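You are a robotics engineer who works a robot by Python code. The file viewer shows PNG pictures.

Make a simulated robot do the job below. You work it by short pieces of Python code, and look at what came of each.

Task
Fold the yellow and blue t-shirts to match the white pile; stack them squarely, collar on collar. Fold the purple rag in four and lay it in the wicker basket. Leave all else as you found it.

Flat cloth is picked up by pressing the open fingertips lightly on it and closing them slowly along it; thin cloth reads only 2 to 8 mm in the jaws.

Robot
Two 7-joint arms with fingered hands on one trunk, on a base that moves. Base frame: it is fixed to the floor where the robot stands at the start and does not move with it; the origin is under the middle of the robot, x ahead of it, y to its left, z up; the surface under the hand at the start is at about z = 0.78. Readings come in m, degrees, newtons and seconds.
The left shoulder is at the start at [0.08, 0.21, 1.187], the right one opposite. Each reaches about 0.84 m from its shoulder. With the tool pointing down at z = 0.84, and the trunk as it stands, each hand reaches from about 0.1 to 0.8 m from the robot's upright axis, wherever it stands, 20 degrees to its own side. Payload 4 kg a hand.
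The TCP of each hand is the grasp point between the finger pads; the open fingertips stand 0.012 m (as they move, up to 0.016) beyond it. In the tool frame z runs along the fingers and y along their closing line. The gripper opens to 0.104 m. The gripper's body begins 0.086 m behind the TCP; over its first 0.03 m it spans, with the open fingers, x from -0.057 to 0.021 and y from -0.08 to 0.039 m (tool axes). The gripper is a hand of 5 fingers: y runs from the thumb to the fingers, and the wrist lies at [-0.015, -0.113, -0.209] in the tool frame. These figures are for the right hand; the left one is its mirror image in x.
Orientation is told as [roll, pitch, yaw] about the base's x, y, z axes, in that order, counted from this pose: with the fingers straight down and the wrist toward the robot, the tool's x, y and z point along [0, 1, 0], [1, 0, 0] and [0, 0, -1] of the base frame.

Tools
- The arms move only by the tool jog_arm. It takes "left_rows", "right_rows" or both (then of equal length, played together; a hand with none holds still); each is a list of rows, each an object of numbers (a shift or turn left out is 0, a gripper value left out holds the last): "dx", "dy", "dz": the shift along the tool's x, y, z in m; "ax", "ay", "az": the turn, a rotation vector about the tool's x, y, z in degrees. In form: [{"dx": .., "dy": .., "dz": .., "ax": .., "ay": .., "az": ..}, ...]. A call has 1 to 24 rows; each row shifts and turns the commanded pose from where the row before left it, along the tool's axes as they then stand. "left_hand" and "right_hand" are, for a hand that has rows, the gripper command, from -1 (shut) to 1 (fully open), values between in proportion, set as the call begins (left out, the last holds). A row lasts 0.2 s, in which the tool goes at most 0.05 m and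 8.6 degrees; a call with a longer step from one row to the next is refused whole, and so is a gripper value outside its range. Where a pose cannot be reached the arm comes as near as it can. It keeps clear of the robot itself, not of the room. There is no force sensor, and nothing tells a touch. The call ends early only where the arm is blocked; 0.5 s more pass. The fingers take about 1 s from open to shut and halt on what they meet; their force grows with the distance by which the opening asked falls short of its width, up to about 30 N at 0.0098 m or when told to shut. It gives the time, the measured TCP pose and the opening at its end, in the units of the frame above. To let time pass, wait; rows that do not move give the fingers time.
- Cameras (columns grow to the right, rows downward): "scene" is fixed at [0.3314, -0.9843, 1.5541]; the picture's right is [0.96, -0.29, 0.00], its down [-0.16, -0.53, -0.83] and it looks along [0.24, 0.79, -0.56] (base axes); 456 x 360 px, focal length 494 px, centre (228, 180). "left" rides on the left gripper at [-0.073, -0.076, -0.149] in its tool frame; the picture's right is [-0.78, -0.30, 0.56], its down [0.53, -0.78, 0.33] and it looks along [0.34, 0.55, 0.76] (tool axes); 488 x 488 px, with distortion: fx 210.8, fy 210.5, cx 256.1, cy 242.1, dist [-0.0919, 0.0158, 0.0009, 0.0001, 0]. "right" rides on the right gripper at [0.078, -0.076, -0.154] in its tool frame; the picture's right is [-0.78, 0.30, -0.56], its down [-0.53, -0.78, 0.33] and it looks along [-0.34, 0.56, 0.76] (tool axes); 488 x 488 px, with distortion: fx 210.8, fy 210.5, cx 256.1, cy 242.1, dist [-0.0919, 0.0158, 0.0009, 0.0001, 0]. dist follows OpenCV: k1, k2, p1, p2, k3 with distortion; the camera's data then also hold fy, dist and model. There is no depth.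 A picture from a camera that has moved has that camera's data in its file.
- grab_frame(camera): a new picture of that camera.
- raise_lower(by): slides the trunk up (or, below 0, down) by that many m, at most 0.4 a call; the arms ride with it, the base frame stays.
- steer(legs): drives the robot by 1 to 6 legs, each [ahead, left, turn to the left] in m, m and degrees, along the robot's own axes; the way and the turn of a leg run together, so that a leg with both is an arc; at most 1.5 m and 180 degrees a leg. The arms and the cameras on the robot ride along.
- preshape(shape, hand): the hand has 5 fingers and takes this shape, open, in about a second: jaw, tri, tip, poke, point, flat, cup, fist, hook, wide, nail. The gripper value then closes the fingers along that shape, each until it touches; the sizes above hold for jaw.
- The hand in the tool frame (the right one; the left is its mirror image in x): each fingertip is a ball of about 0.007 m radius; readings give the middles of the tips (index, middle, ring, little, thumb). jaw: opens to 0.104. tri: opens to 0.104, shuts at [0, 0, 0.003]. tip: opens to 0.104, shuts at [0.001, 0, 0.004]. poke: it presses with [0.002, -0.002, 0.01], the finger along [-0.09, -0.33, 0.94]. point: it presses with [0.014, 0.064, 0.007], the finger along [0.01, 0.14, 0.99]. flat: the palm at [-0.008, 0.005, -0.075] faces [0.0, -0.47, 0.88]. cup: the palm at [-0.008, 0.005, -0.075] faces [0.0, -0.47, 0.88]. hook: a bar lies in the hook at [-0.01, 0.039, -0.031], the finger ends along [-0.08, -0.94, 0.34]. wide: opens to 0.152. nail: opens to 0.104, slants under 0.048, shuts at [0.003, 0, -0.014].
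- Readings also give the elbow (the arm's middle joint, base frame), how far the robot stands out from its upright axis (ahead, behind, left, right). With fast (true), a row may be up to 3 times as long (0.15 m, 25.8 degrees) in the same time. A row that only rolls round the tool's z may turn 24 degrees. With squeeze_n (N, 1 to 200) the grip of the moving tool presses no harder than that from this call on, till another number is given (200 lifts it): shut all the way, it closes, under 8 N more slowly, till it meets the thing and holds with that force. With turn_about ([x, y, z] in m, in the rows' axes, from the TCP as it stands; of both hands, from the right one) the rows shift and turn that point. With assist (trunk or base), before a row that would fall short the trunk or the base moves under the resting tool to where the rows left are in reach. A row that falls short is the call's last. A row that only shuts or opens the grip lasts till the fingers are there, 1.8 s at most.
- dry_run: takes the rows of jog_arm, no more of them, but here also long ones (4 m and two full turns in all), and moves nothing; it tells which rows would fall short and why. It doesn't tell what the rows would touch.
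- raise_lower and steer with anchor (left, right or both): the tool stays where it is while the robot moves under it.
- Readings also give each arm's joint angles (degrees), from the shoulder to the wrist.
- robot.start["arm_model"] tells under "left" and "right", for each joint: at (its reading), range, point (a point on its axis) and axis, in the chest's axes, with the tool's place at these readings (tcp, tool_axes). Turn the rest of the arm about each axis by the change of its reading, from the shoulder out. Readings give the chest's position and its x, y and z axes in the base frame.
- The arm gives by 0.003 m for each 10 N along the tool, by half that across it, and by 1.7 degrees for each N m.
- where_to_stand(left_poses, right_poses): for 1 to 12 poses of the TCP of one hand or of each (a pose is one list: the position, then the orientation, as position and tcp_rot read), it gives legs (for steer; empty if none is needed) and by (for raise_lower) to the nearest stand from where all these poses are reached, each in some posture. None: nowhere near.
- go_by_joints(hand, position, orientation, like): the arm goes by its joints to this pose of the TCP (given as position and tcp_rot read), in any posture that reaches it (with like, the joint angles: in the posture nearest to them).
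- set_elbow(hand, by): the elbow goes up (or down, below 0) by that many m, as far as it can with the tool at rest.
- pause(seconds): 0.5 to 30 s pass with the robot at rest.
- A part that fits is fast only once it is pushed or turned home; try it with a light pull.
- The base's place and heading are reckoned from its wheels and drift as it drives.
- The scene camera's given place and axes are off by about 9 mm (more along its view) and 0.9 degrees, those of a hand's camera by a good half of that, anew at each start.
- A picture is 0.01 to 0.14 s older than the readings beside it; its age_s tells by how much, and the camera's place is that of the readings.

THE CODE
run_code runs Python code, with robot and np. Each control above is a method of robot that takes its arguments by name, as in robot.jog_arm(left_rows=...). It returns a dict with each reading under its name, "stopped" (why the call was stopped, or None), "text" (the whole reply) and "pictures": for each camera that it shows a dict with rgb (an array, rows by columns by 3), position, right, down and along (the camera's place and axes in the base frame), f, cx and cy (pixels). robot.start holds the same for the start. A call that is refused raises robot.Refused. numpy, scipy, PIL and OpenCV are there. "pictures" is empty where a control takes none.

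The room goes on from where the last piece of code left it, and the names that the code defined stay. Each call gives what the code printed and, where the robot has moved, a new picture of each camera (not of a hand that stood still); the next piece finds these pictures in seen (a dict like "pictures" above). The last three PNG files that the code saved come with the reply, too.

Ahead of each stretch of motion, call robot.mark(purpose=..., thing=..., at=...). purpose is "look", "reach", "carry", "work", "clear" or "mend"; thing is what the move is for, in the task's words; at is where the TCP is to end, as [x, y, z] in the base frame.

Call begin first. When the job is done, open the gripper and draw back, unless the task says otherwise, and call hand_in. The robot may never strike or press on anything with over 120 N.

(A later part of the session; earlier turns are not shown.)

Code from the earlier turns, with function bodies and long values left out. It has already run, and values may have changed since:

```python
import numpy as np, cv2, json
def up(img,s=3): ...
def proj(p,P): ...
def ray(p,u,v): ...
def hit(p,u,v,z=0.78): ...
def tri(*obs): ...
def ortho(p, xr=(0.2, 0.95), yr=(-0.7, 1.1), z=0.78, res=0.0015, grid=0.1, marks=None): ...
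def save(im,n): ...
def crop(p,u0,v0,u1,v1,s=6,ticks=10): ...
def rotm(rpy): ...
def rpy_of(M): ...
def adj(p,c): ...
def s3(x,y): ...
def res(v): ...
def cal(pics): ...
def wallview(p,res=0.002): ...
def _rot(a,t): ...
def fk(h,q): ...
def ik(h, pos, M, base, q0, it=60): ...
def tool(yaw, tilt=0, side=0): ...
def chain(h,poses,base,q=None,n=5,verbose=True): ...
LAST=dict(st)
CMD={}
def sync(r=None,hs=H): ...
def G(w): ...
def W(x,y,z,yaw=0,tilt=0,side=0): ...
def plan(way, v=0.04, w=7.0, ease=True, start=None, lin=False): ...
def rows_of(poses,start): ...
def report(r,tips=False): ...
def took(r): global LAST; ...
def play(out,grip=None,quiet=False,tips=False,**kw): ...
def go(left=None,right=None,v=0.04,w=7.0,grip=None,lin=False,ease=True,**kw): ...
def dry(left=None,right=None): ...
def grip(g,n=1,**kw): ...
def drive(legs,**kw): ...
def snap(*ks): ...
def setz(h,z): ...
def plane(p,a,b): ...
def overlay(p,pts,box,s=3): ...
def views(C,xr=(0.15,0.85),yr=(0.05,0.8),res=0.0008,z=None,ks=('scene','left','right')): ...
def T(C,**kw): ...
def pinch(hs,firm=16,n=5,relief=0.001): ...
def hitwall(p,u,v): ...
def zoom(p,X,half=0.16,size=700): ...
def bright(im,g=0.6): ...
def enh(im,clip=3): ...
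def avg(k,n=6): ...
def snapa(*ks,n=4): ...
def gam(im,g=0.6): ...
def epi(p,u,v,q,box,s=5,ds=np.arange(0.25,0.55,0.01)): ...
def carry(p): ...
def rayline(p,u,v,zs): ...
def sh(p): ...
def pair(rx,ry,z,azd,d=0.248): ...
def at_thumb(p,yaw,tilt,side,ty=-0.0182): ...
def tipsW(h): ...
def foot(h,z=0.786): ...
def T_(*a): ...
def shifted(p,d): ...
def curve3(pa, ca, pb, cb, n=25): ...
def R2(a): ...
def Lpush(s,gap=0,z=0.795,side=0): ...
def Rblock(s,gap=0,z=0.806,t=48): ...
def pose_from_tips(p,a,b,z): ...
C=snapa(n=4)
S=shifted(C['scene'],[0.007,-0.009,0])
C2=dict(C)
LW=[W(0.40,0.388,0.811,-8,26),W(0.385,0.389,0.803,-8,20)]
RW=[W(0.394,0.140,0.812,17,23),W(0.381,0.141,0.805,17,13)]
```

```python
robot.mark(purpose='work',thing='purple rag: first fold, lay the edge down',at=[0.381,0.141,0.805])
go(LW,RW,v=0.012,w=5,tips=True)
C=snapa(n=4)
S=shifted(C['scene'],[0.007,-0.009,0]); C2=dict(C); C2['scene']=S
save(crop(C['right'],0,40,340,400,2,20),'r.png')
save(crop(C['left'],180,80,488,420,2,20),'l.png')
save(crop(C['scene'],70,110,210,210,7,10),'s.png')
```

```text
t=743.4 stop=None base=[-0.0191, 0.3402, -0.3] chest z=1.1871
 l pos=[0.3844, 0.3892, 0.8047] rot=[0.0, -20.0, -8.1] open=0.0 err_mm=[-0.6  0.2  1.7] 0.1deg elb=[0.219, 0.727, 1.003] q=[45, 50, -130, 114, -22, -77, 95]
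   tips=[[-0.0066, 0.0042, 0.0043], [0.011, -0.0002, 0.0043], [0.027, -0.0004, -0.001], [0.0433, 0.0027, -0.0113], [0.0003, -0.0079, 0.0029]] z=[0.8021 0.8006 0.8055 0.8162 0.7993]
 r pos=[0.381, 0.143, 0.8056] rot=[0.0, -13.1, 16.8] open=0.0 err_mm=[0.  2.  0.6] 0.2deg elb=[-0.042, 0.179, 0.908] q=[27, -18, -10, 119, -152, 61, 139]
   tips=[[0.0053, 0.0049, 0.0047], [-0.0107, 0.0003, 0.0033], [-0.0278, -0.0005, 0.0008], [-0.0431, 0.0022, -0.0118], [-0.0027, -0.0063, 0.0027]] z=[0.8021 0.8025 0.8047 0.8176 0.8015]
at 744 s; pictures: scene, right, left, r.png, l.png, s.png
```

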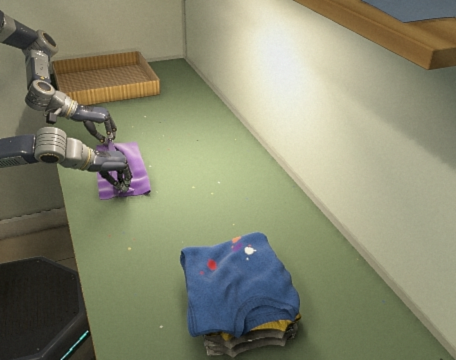

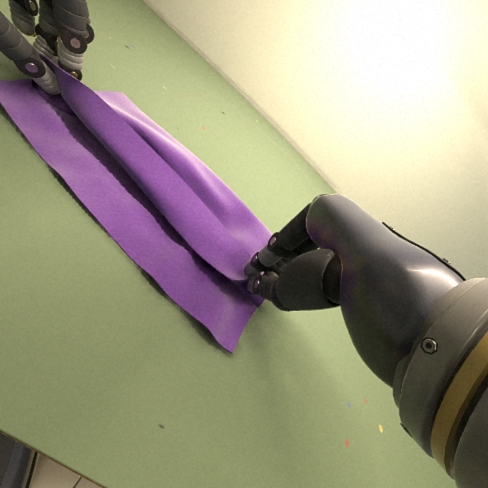

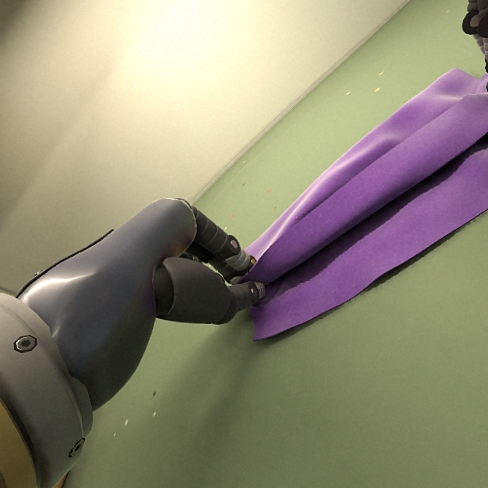

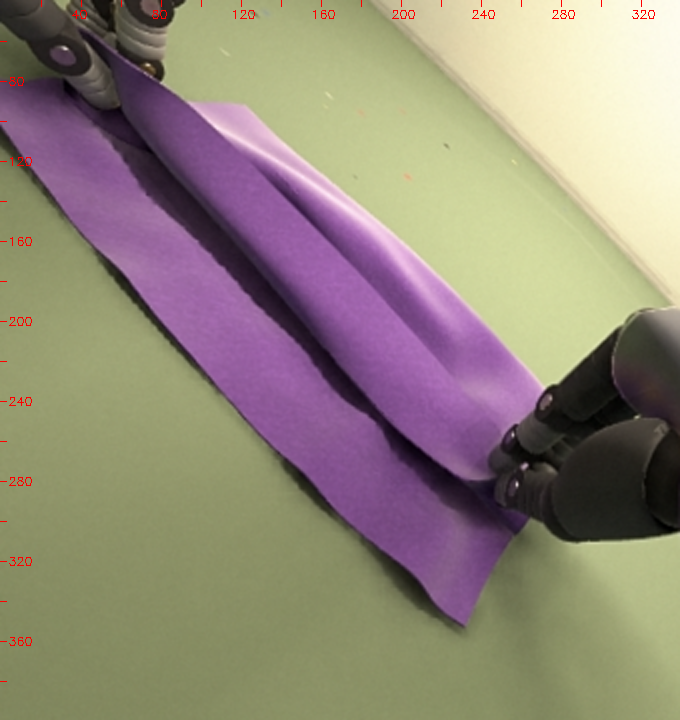

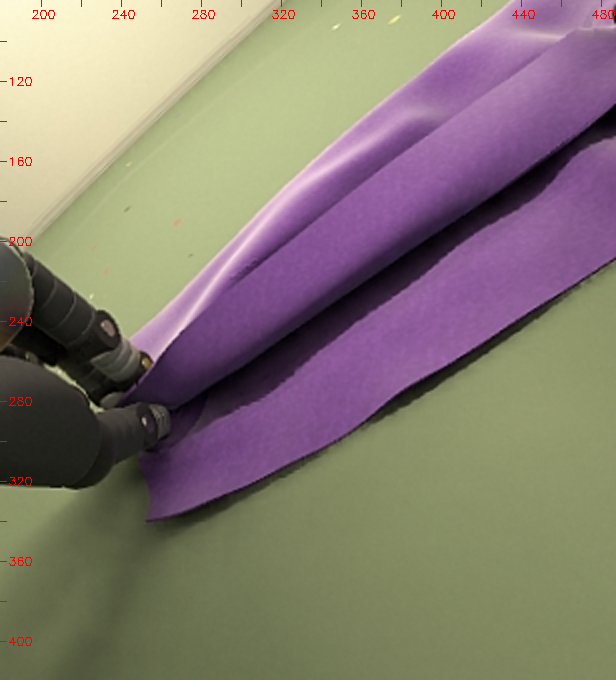

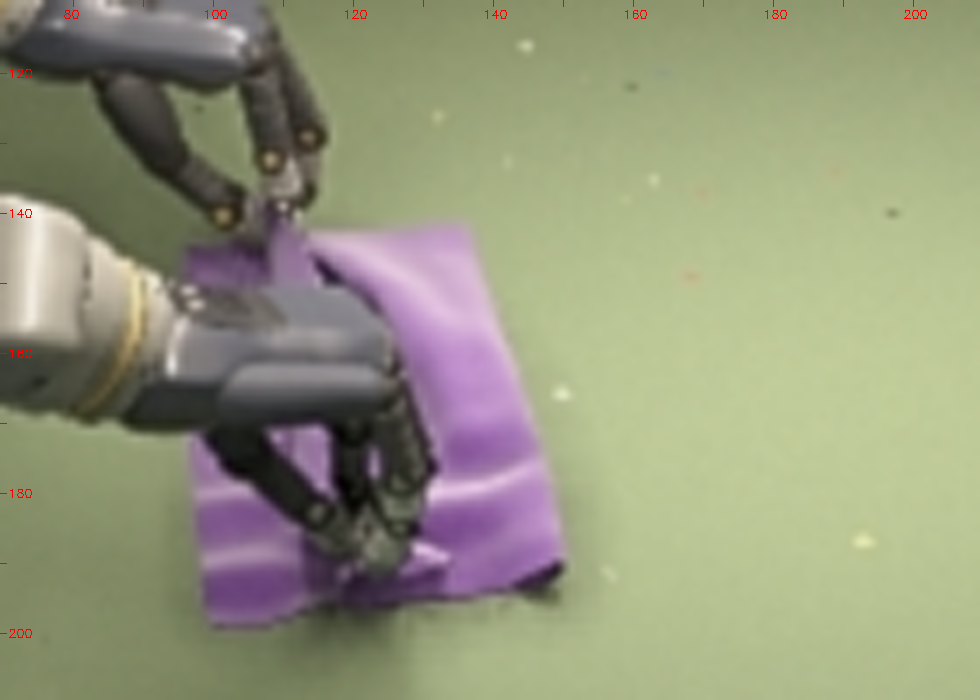

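```python
C=snapa(n=8); S=shifted(C['scene'],[0.007,-0.009,0]); C2=dict(C); C2['scene']=S
def enh(im,g=0.6):
    a=im.astype(float)/255; return (np.clip(a**g,0,1)*255).astype(np.uint8)
save(crop(C['right'],30,40,290,330,4,10),'r.png')
save(crop(C['left'],225,50,488,345,4,10),'l.png')
```

```text
at 744 s; pictures: r.png, l.png
```

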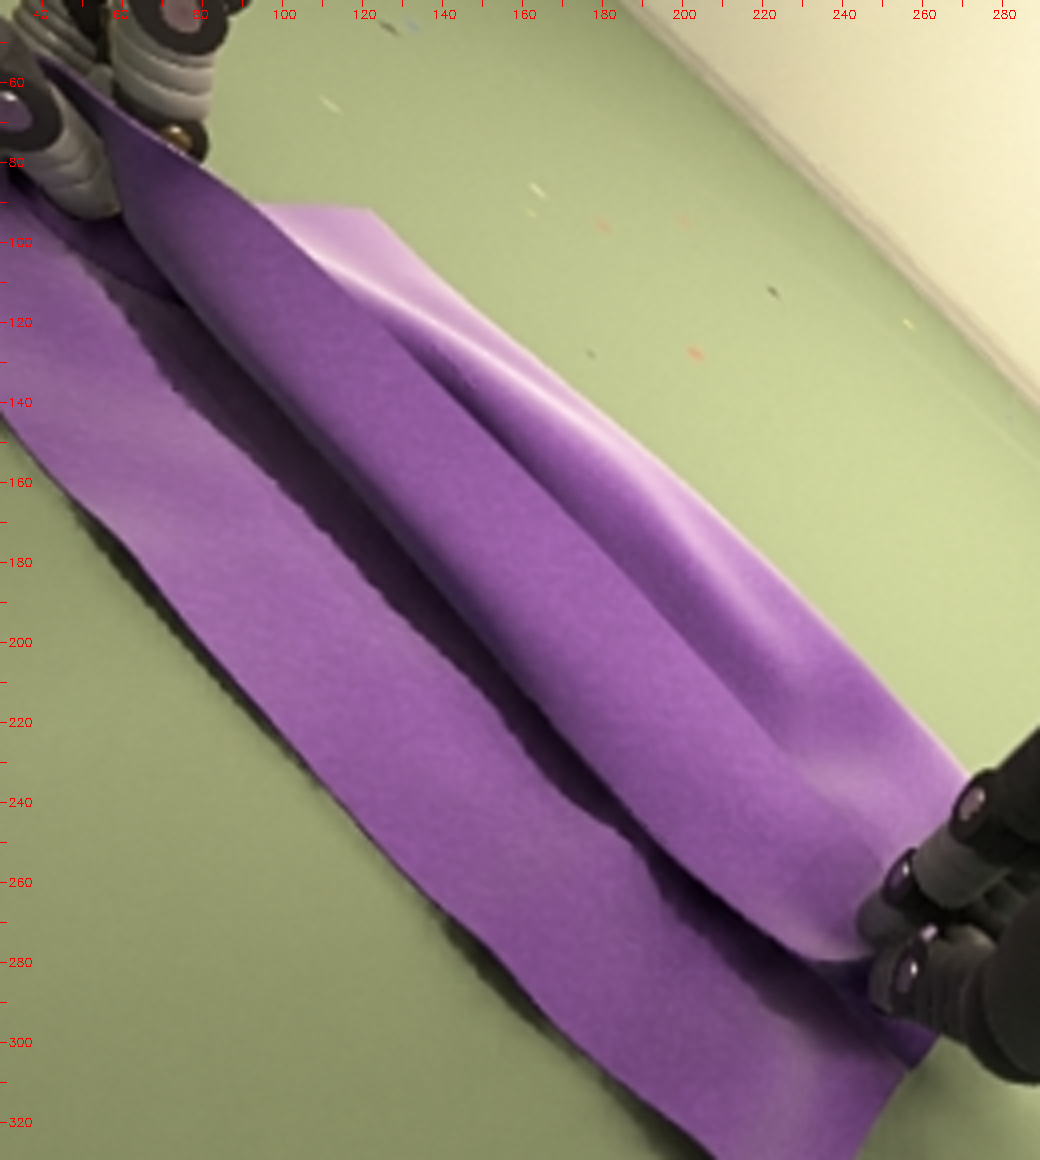

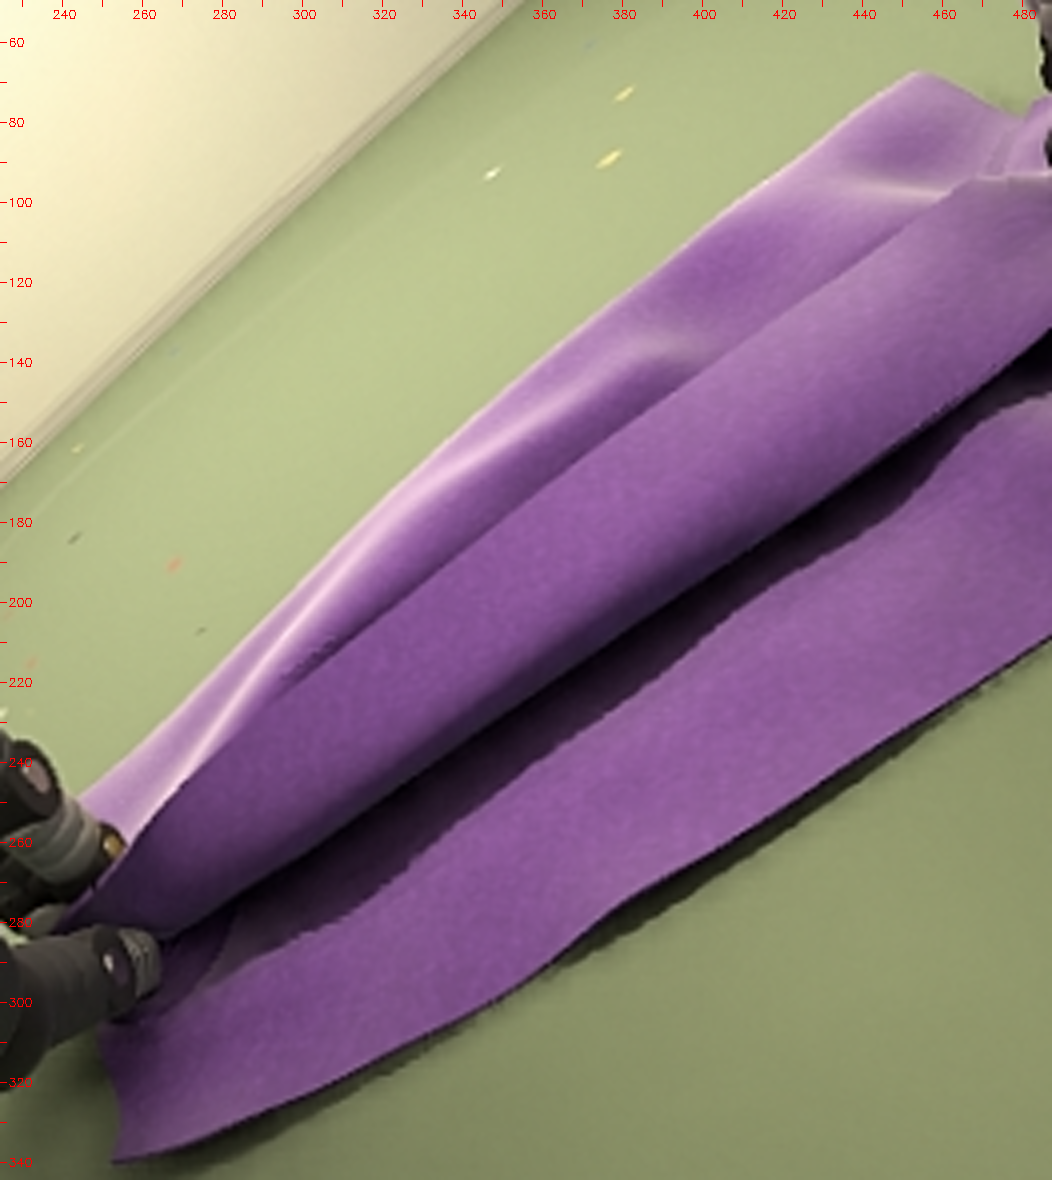

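```python
er=[(75,77),(94,90),(110,105),(130,124),(150,143),(170,164),(190,187),(210,210),(228,230),(247,248)]
for z in (0.795,0.805,0.815):
    print(z,[tuple(hit(C['right'],u,v,z)[:2].round(3)) for u,v in er])
X=curve3(C['right'],er[:5],S,[(108,139),(111,142),(114,146),(118,149),(122,153),(126,160)])
print('A',T(C2,l=(488,72),s=(133.5,189.5)))
print('foldL',T(C2,r=(122,92),s=(136.5,142)),'foldR',T(C2,l=(455,67),s=(150,189.5)))
save(crop(C['scene'],90,130,160,205,12,10),'s.png')
```

```text
0.795 [(np.float64(0.41), np.float64(0.402)), (np.float64(0.417), np.float64(0.384)), (np.float64(0.418), np.float64(0.361)), (np.float64(0.419), np.float64(0.333)), (np.float64(0.421), np.float64(0.305)), (np.float64(0.42), np.float64(0.276)), (np.float64(0.417), np.float64(0.244)), (np.float64(0.414), np.float64(0.214)), (np.float64(0.412), np.float64(0.187)), (np.float64(0.413), np.float64(0.161))]
0.805 [(np.float64(0.399), np.float64(0.387)), (np.float64(0.405), np.float64(0.369)), (np.float64(0.406), np.float64(0.349)), (np.float64(0.408), np.float64(0.323)), (np.float64(0.409), np.float64(0.297)), (np.float64(0.408), np.float64(0.269)), (np.float64(0.405), np.float64(0.24)), (np.float64(0.402), np.float64(0.212)), (np.float64(0.4), np.float64(0.187)), (np.float64(0.401), np.float64(0.162))]
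0.815 [(np.float64(0.388), np.float64(0.371)), (np.float64(0.394), np.float64(0.355)), (np.float64(0.395), np.float64(0.336)), (np.float64(0.396), np.float64(0.312)), (np.float64(0.397), np.float64(0.288)), (np.float64(0.396), np.float64(0.263)), (np.float64(0.394), np.float64(0.236)), (np.float64(0.391), np.float64(0.209)), (np.float64(0.389), np.float64(0.186)), (np.float64(0.39), np.float64(0.164))]
(75, 77) [108.4 139.4] [0.383 0.364 0.82 ] 0.0
(94, 90) [110.6 141.6] [0.388 0.348 0.82 ] 0.0
(110, 105) [112.9 144.6] [0.393 0.334 0.817] 0.0
(130, 124) [118.1 149.1] [0.406 0.321 0.807] 0.0
(150, 143) [122.5 153.9] [0.416 0.302 0.799] 0.0001
A (array([0.4219, 0.1157, 0.7937]), [0.0013, 0.0013])
foldL (array([0.4697, 0.4031, 0.7782]), [0.0014, 0.0014]) foldR (array([0.4636, 0.1013, 0.7949]), [0.0021, 0.0021])
at 744 s; pictures: s.png
```

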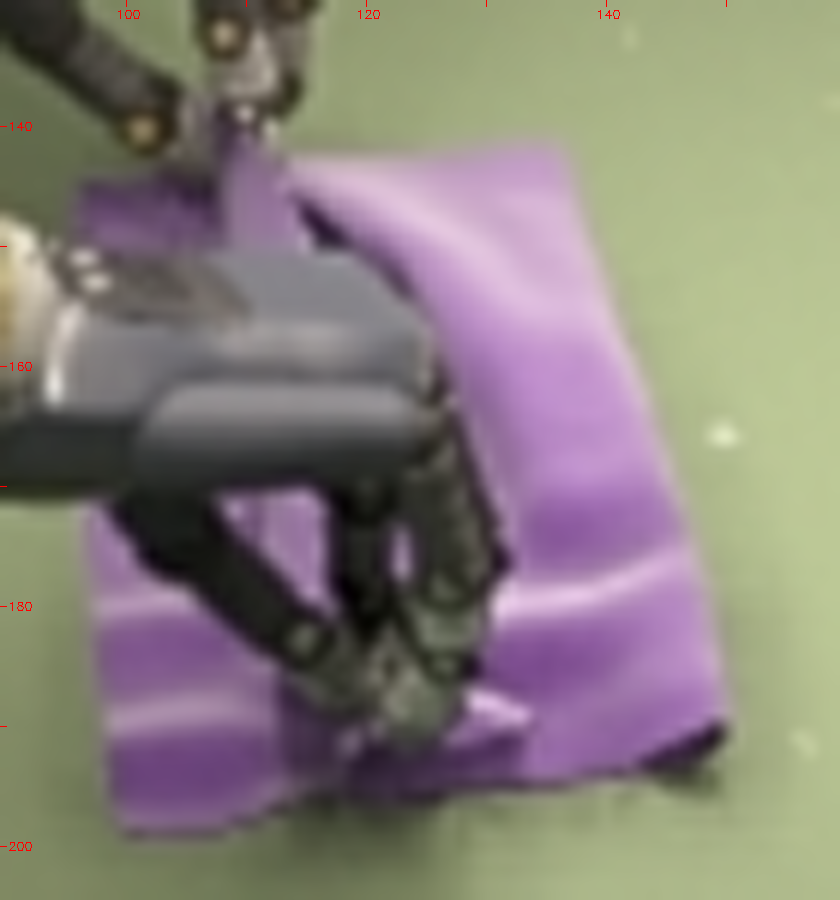

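```python
RA=[W(0.383,0.142,0.811,18,8),W(0.405,0.145,0.814,20,-5),W(0.405,0.146,0.8045,20,-6)]
RB=[W(0.355,0.149,0.8045,20,-6),W(0.305,0.151,0.8045,20,-6)]
LB=[W(0.372,0.388,0.803,-8,15),W(0.335,0.39,0.802,-8,10)]
dry([CMD['left']]*3+LB,RA+RB)
```

```text
every row is in reach
left fingertips at the last pose, as now bent (base frame): [[0.338, 0.383, 0.8], [0.337, 0.401, 0.799], [0.339, 0.417, 0.803], [0.341, 0.433, 0.815], [0.328, 0.391, 0.799]]
right fingertips at the last pose, as now bent (base frame): [[0.307, 0.16, 0.799], [0.308, 0.142, 0.801], [0.313, 0.126, 0.805], [0.322, 0.113, 0.816], [0.3, 0.148, 0.802]]
at 744 s; pictures: scene
```

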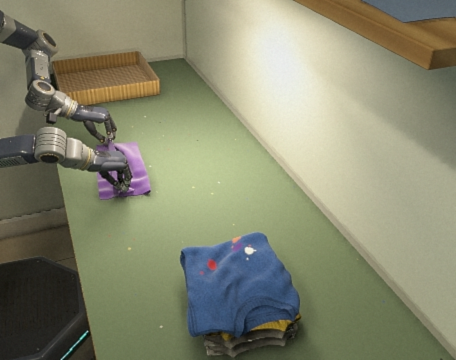

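```python
robot.mark(purpose='work',thing='purple rag: brush the curled edge out',at=[0.405,0.146,0.8045])
play({'right':[CMD['right']]*2},{'right':0.05},quiet=True)
go(None,RA,v=[0.006,0.012,0.008],w=5,tips=True)
C=snapa(n=4); S=shifted(C['scene'],[0.007,-0.009,0]); C2=dict(C); C2['scene']=S
save(crop(C['right'],30,60,330,400,3,10),'r.png')
save(crop(C['left'],225,20,488,345,3,10),'l.png')
save(crop(C['scene'],90,130,160,205,12,10),'s.png')
```

```text
t=747.0 stop=None base=[-0.0192, 0.3402, -0.3] chest z=1.1871
 l pos=[0.385, 0.3894, 0.8043] rot=[0.0, -20.0, -8.2] open=0.0 err_mm=[-0.   0.4  1.3] 0.2deg elb=[0.219, 0.727, 1.003] q=[45, 50, -130, 114, -22, -77, 95]
   tips=[[-0.0066, 0.0042, 0.0043], [0.011, -0.0002, 0.0043], [0.027, -0.0004, -0.001], [0.0433, 0.0027, -0.0113], [0.0003, -0.0079, 0.0029]] z=[0.8017 0.8002 0.8051 0.8158 0.7989]
 r pos=[0.3987, 0.1459, 0.8138] rot=[0.1, 0.9, 19.6] open=0.0496 err_mm=[-6.3 -0.1  9.3] 5.1deg elb=[0.034, 0.135, 0.888] q=[24, -1, -16, 114, -164, 81, 154]
   tips=[[0.0062, 0.0323, 0.004], [-0.0115, 0.032, 0.0046], [-0.028, 0.0333, 0.0006], [-0.043, 0.0353, -0.0131], [0.0002, -0.0326, 0.0029]] z=[0.8093 0.8087 0.8126 0.8263 0.8114]
at 755 s; pictures: scene, right, r.png, l.png, s.png
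```

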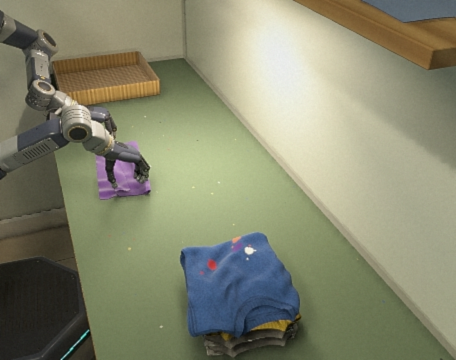

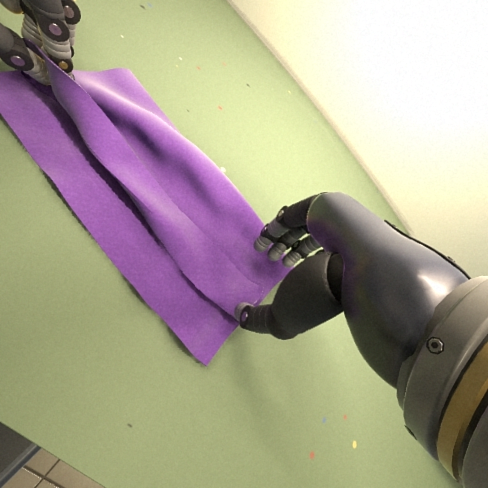

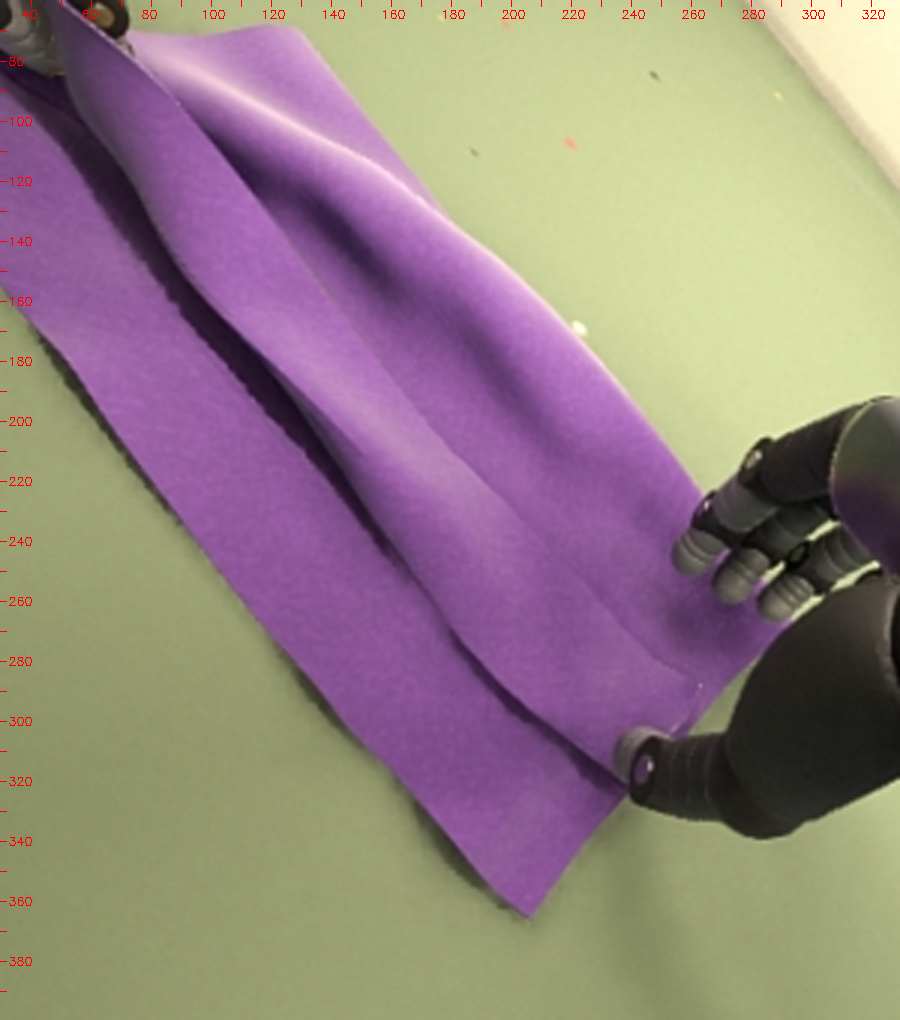

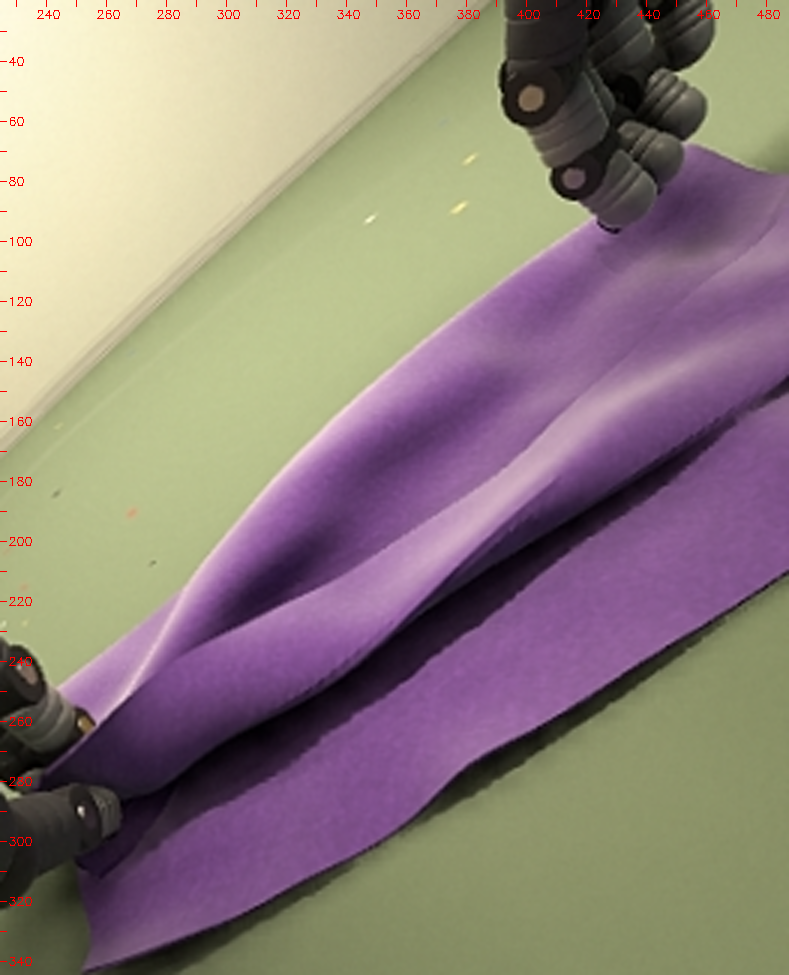

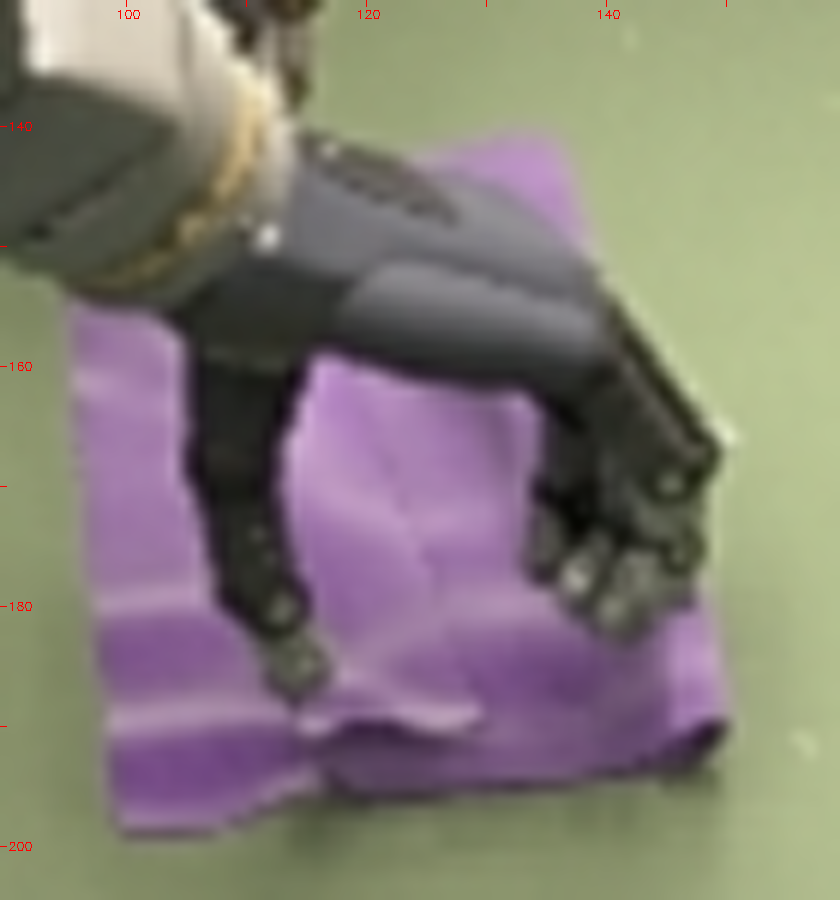

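```python
print(LAST['text'][:900])
C=snapa(n=10); S=shifted(C['scene'],[0.007,-0.009,0]); C2=dict(C); C2['scene']=S
def cl(im,c=3.0):
    lab=cv2.cvtColor(im,cv2.COLOR_RGB2LAB); lab[...,0]=cv2.createCLAHE(c,(4,4)).apply(lab[...,0]); return cv2.cvtColor(lab,cv2.COLOR_LAB2RGB)
save(cl(crop(C['right'],170,210,310,370,6,10)),'r.png')
save(cl(crop(C['left'],390,50,488,190,6,10)),'l.png')
save(cl(crop(C['scene'],95,165,155,205,16,10),2),'s.png')
```

```text
t: 747.0
left_position: [0.385, 0.3894, 0.8043]
left_tcp_rot: [0.0, -20.0, -8.2]
left_opening: 0.0
left_shape: jaw
left_fingertips: [[-0.0066, 0.0042, 0.0043], [0.011, -0.0002, 0.0043], [0.027, -0.0004, -0.001], [0.0433, 0.0027, -0.0113], [0.0003, -0.0079, 0.0029]]
left_joint angles: [44.7, 49.8, -129.6, 113.5, -21.7, -77.1, 94.6]
left_elbow: [0.219, 0.727, 1.003]
right_position: [0.3987, 0.1459, 0.8138]
right_tcp_rot: [0.1, 0.9, 19.6]
right_opening: 0.0496
right_shape: jaw
right_fingertips: [[0.0062, 0.0323, 0.004], [-0.0115, 0.032, 0.0046], [-0.028, 0.0333, 0.0006], [-0.043, 0.0353, -0.0131], [0.0002, -0.0326, 0.0029]]
right_joint angles: [23.8, -0.8, -15.6, 114.3, -163.7, 81.1, 153.9]
right_elbow: [0.034, 0.135, 0.888]
right hand out of reach, approached as far as the arm can: row 4 (row 4: joint 5 at its end (1 is at the shoulder); short by 0.005 m and 3.0 degrees)
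right joints allow
at 778 s; pictures: r.png, l.png, s.png
```

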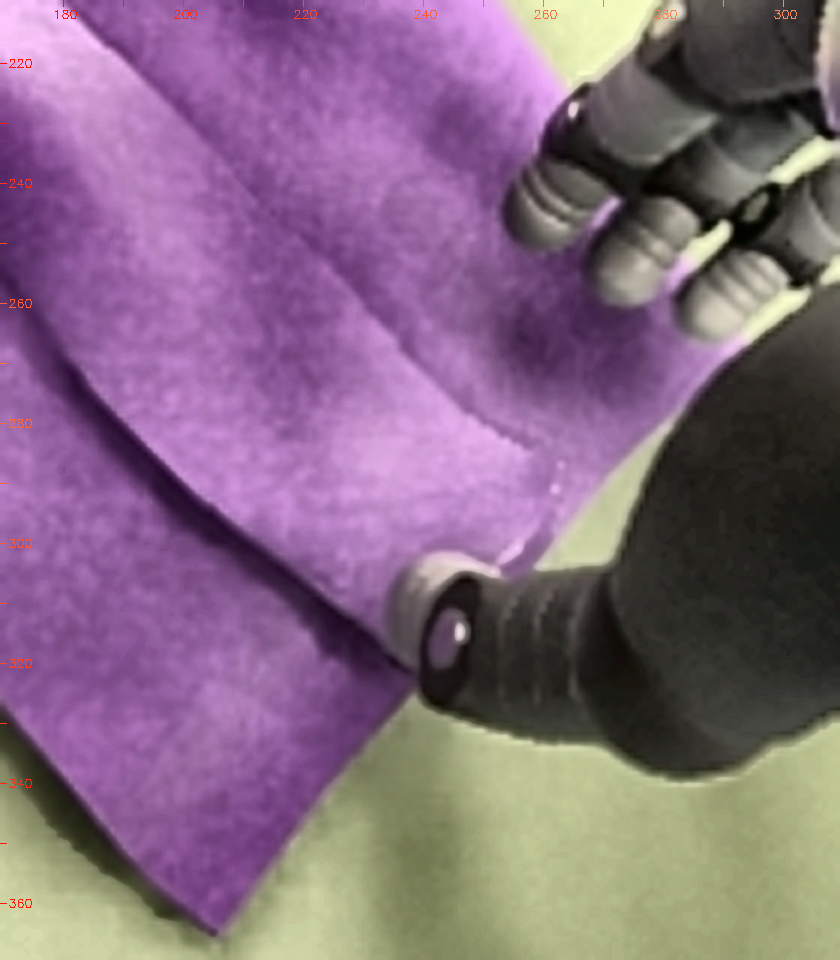

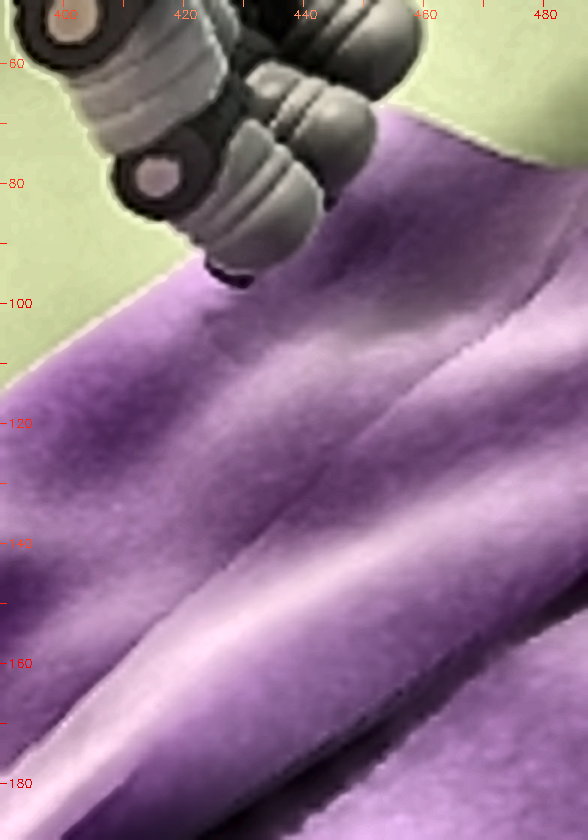

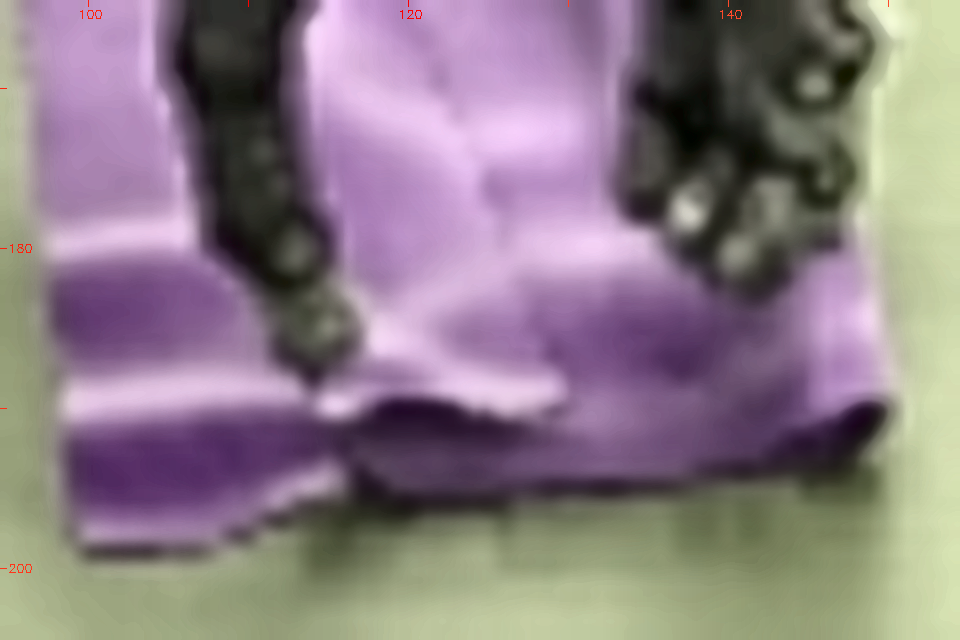

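```python
sync(hs=['right'])
er=[(263,287),(255,283),(245,277),(230,260),(210,241),(185,214),(160,181),(140,155),(115,124),(90,96)]
fr=[(238,321),(215,302),(195,286),(180,268),(160,240),(140,208),(115,178),(90,148),(70,110)]
for z in (0.786,0.795):
    print('edge',z,[tuple(map(float,hit(C['right'],u,v,z)[:2].round(3))) for u,v in er])
    print('front',z,[tuple(map(float,hit(C['right'],u,v,z)[:2].round(3))) for u,v in fr])
print('A',T(C2,r=(263,287),s=(129.5,189)))
X=curve3(S,[(126,181),(124.5,175),(122,170),(119.5,166)],C['right'],er)
save(ortho(C['right'],(0.30,0.50),(0.08,0.42),0.787,0.0003,0.02),'o.png')
```

```text
edge 0.786 [(0.415, 0.121), (0.411, 0.13), (0.407, 0.142), (0.407, 0.165), (0.404, 0.192), (0.402, 0.227), (0.404, 0.265), (0.406, 0.296), (0.407, 0.334), (0.405, 0.37)]
front 0.786 [(0.371, 0.12), (0.367, 0.148), (0.364, 0.171), (0.364, 0.191), (0.367, 0.22), (0.373, 0.252), (0.373, 0.285), (0.373, 0.318), (0.381, 0.359)]
edge 0.795 [(0.41, 0.124), (0.406, 0.133), (0.402, 0.145), (0.402, 0.167), (0.399, 0.192), (0.397, 0.225), (0.399, 0.262), (0.401, 0.291), (0.401, 0.327), (0.4, 0.361)]
front 0.795 [(0.367, 0.123), (0.364, 0.15), (0.361, 0.172), (0.361, 0.191), (0.364, 0.218), (0.369, 0.249), (0.369, 0.28), (0.369, 0.312), (0.377, 0.351)]
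A (array([0.4123, 0.1233, 0.7925]), [0.0009, 0.0009])
(126, 181) [209.5 240.4] [0.41  0.193 0.774] 0.0001
(124.5, 175) [184.7 213.6] [0.41  0.23  0.771] 0.0
(122, 170) [176.1 202.2] [0.406 0.242 0.781] 0.0001
(119.5, 166) [169.8 193.9] [0.4   0.248 0.792] 0.0001
at 778 s; pictures: o.png
```

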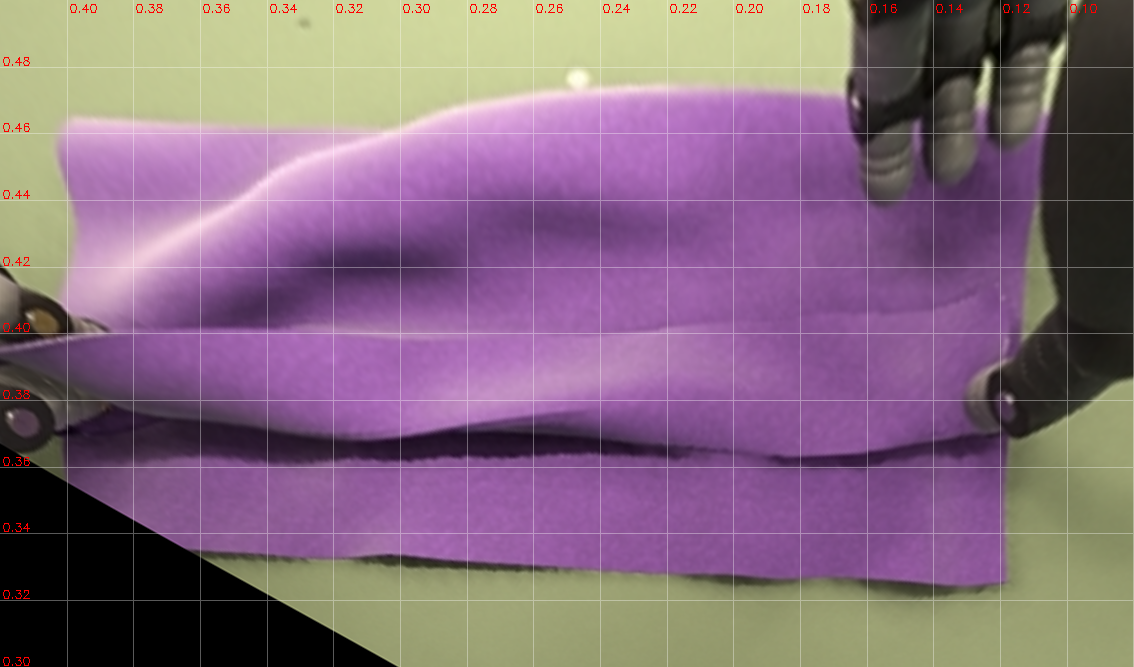

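```python
print(LAST['text'][850:1500])
RA=[W(0.40,0.155,0.826,45,2,0),W(0.4025,0.184,0.812,90,0,-8)]
dry(None,RA+[W(0.4025,0.184,0.7938,90,0,-8),W(0.325,0.184,0.7938,90,0,-8)])
robot.mark(purpose='reach',thing='purple rag: the curled edge',at=[0.4025,0.184,0.812])
go(None,RA,v=0.02,w=8,grip={'right':0.08},tips=True)
```

```text
ort by 0.005 m and 3.0 degrees)
right joints allow a turn about the tool's z of: [0.0, -360.0]
trunk travel left (down, up): [-0.562, 0.278]
robot x, y, heading: [-0.0192, 0.3402, -0.3]
stands out: [0.49, 0.27, 0.45, 0.3]
chest position: [-0.0189, 0.3406, 1.1871]
chest axes: [[1.0, -0.0056, -0.0017], [0.0056, 1.0, -0.0001], [0.0017, 0.0001, 1.0]]
every row is in reach
right fingertips at the last pose, as now bent (base frame): [[0.32, 0.215, 0.789], [0.337, 0.215, 0.791], [0.353, 0.216, 0.798], [0.366, 0.218, 0.813], [0.326, 0.15, 0.791]]
t=784.4 stop=None base=[-0.0192, 0.3402, -0.3] chest z=1.1871
 l pos=[0.3852, 0.3897, 0.8047] rot=[0.1, -20.0, -8.2] open=0.0 err_mm=[0.2 0.7 1.7] 0.2deg elb=[0.219, 0.727, 1.004] q=[45, 50, -130, 114, -22, -77, 95]
   tips=[[-0.0066, 0.0042, 0.0043], [0.0111, 0.0013, 0.0051], [0.027, -0.0004, -0.001], [0.0433, 0.0027, -0.0113], [0.0014, -0.0081, 0.0038]] z=[0.8021 0.8004 0.8055 0.8163 0.7984]
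 r pos=[0.4025, 0.1837, 0.8121] rot=[-8.1, 0.1, 89.9] open=0.0803 err_mm=[-0.  -0.3  0.1] 0.2deg elb=[0.1149, 0.097, 0.894] q=[25, 16, -18, 96, -136, 104, 94]
   tips=[[0.006, 0.0469, 0.0042], [-0.011, 0.0472, 0.0042], [-0.028, 0.0476, -0.0004], [-0.0419, 0.0476, -0.0144], [0.0001, -0.0477, 0.0032]] z=[0.807  0.8094 0.8164 0.8322 0.809 ]
at 784 s; pictures: scene, right
```

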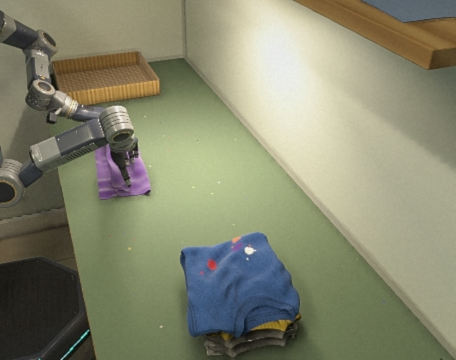

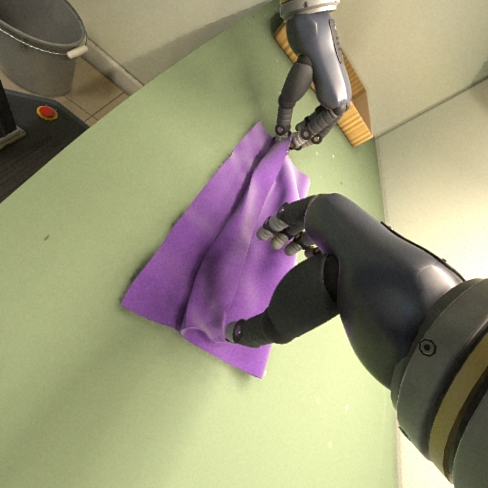

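```python
robot.mark(purpose='work',thing='purple rag: brush the curled edge out',at=[0.372,0.184,0.794])
r=took(robot.set_elbow(hand='right',by=0.15)); report(r,False)
P0=W(0.4025,0.184,0.7942,90,0,-8)
go(None,[P0],v=0.008,tips=True)
go(None,[W(0.372,0.184,0.7942,90,0,-8)],v=0.008,tips=True)
C=snapa(n=4); S=shifted(C['scene'],[0.007,-0.009,0]); C2=dict(C); C2['scene']=S
save(crop(C['right'],100,100,350,400,3,10),'r.png')
save(crop(C['left'],225,20,488,345,3,10),'l.png')
save(crop(C['scene'],90,130,160,205,12,10),'s.png')
```

```text
t=787.0 stop=None base=[-0.0192, 0.3402, -0.3] chest z=1.1871
 l pos=[0.385, 0.3894, 0.8046] rot=[0.1, -20.0, -8.2] open=0.0 err_mm=[-0.   0.4  1.6] 0.2deg elb=[0.219, 0.727, 1.004] q=[45, 50, -130, 114, -22, -77, 95]
 r pos=[0.4025, 0.1834, 0.8114] rot=[-8.1, 0.1, 89.7] open=0.0803 err_mm=[-0.  -0.6 -0.6] 0.3deg elb=[0.152, -0.117, 1.044] q=[65, 61, -101, 96, -91, 58, 113]
t=788.1 stop=None base=[-0.0192, 0.3402, -0.3] chest z=1.1871
 l pos=[0.3851, 0.3894, 0.8047] rot=[0.1, -20.0, -8.2] open=0.0 err_mm=[0.1 0.4 1.7] 0.2deg elb=[0.219, 0.727, 1.004] q=[45, 50, -130, 114, -22, -77, 95]
   tips=[[-0.0066, 0.0042, 0.0043], [0.0111, 0.0013, 0.0051], [0.027, -0.0004, -0.001], [0.0433, 0.0027, -0.0113], [0.0014, -0.0081, 0.0038]] z=[0.8021 0.8004 0.8055 0.8163 0.7984]
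 r pos=[0.4024, 0.1835, 0.7938] rot=[-8.1, 0.1, 89.7] open=0.0803 err_mm=[-0.1 -0.5 -0.4] 0.3deg elb=[0.15, -0.114, 1.037] q=[65, 59, -102, 94, -91, 57, 111]
   tips=[[0.006, 0.0469, 0.0042], [-0.011, 0.0472, 0.0042], [-0.028, 0.0476, -0.0004], [-0.0419, 0.0476, -0.0144], [0.0001, -0.0477, 0.0032]] z=[0.7887 0.7911 0.7981 0.8139 0.7907]
t=789.7 stop=None base=[-0.0191, 0.3402, -0.3] chest z=1.1871
 l pos=[0.3852, 0.3893, 0.8047] rot=[0.1, -20.0, -8.2] open=0.0 err_mm=[0.2 0.3 1.7] 0.2deg elb=[0.219, 0.727, 1.004] q=[45, 50, -130, 114, -22, -77, 95]
   tips=[[-0.0066, 0.0042, 0.0043], [0.0111, 0.0013, 0.0051], [0.027, -0.0004, -0.001], [0.0433, 0.0027, -0.0113], [0.0014, -0.0081, 0.0038]] z=[0.8021 0.8004 0.8055 0.8163 0.7984]
 r pos=[0.3723, 0.184, 0.7945] rot=[-8.2, 0.0, 89.7] open=0.0803 err_mm=[0.3 0.  0.3] 0.4deg elb=[0.126, -0.122, 1.038] q=[70, 59, -106, 100, -94, 56, 113]
   tips=[[0.006, 0.0469, 0.0042], [-0.011, 0.0472, 0.0042], [-0.028, 0.0476, -0.0004], [-0.0419, 0.0476, -0.0144], [0.0001, -0.0477, 0.0032]] z=[0.7895 0.7919 0.7989 0.8147 0.7913]
at 790 s; pictures: scene, right, r.png, l.png, s.png
```

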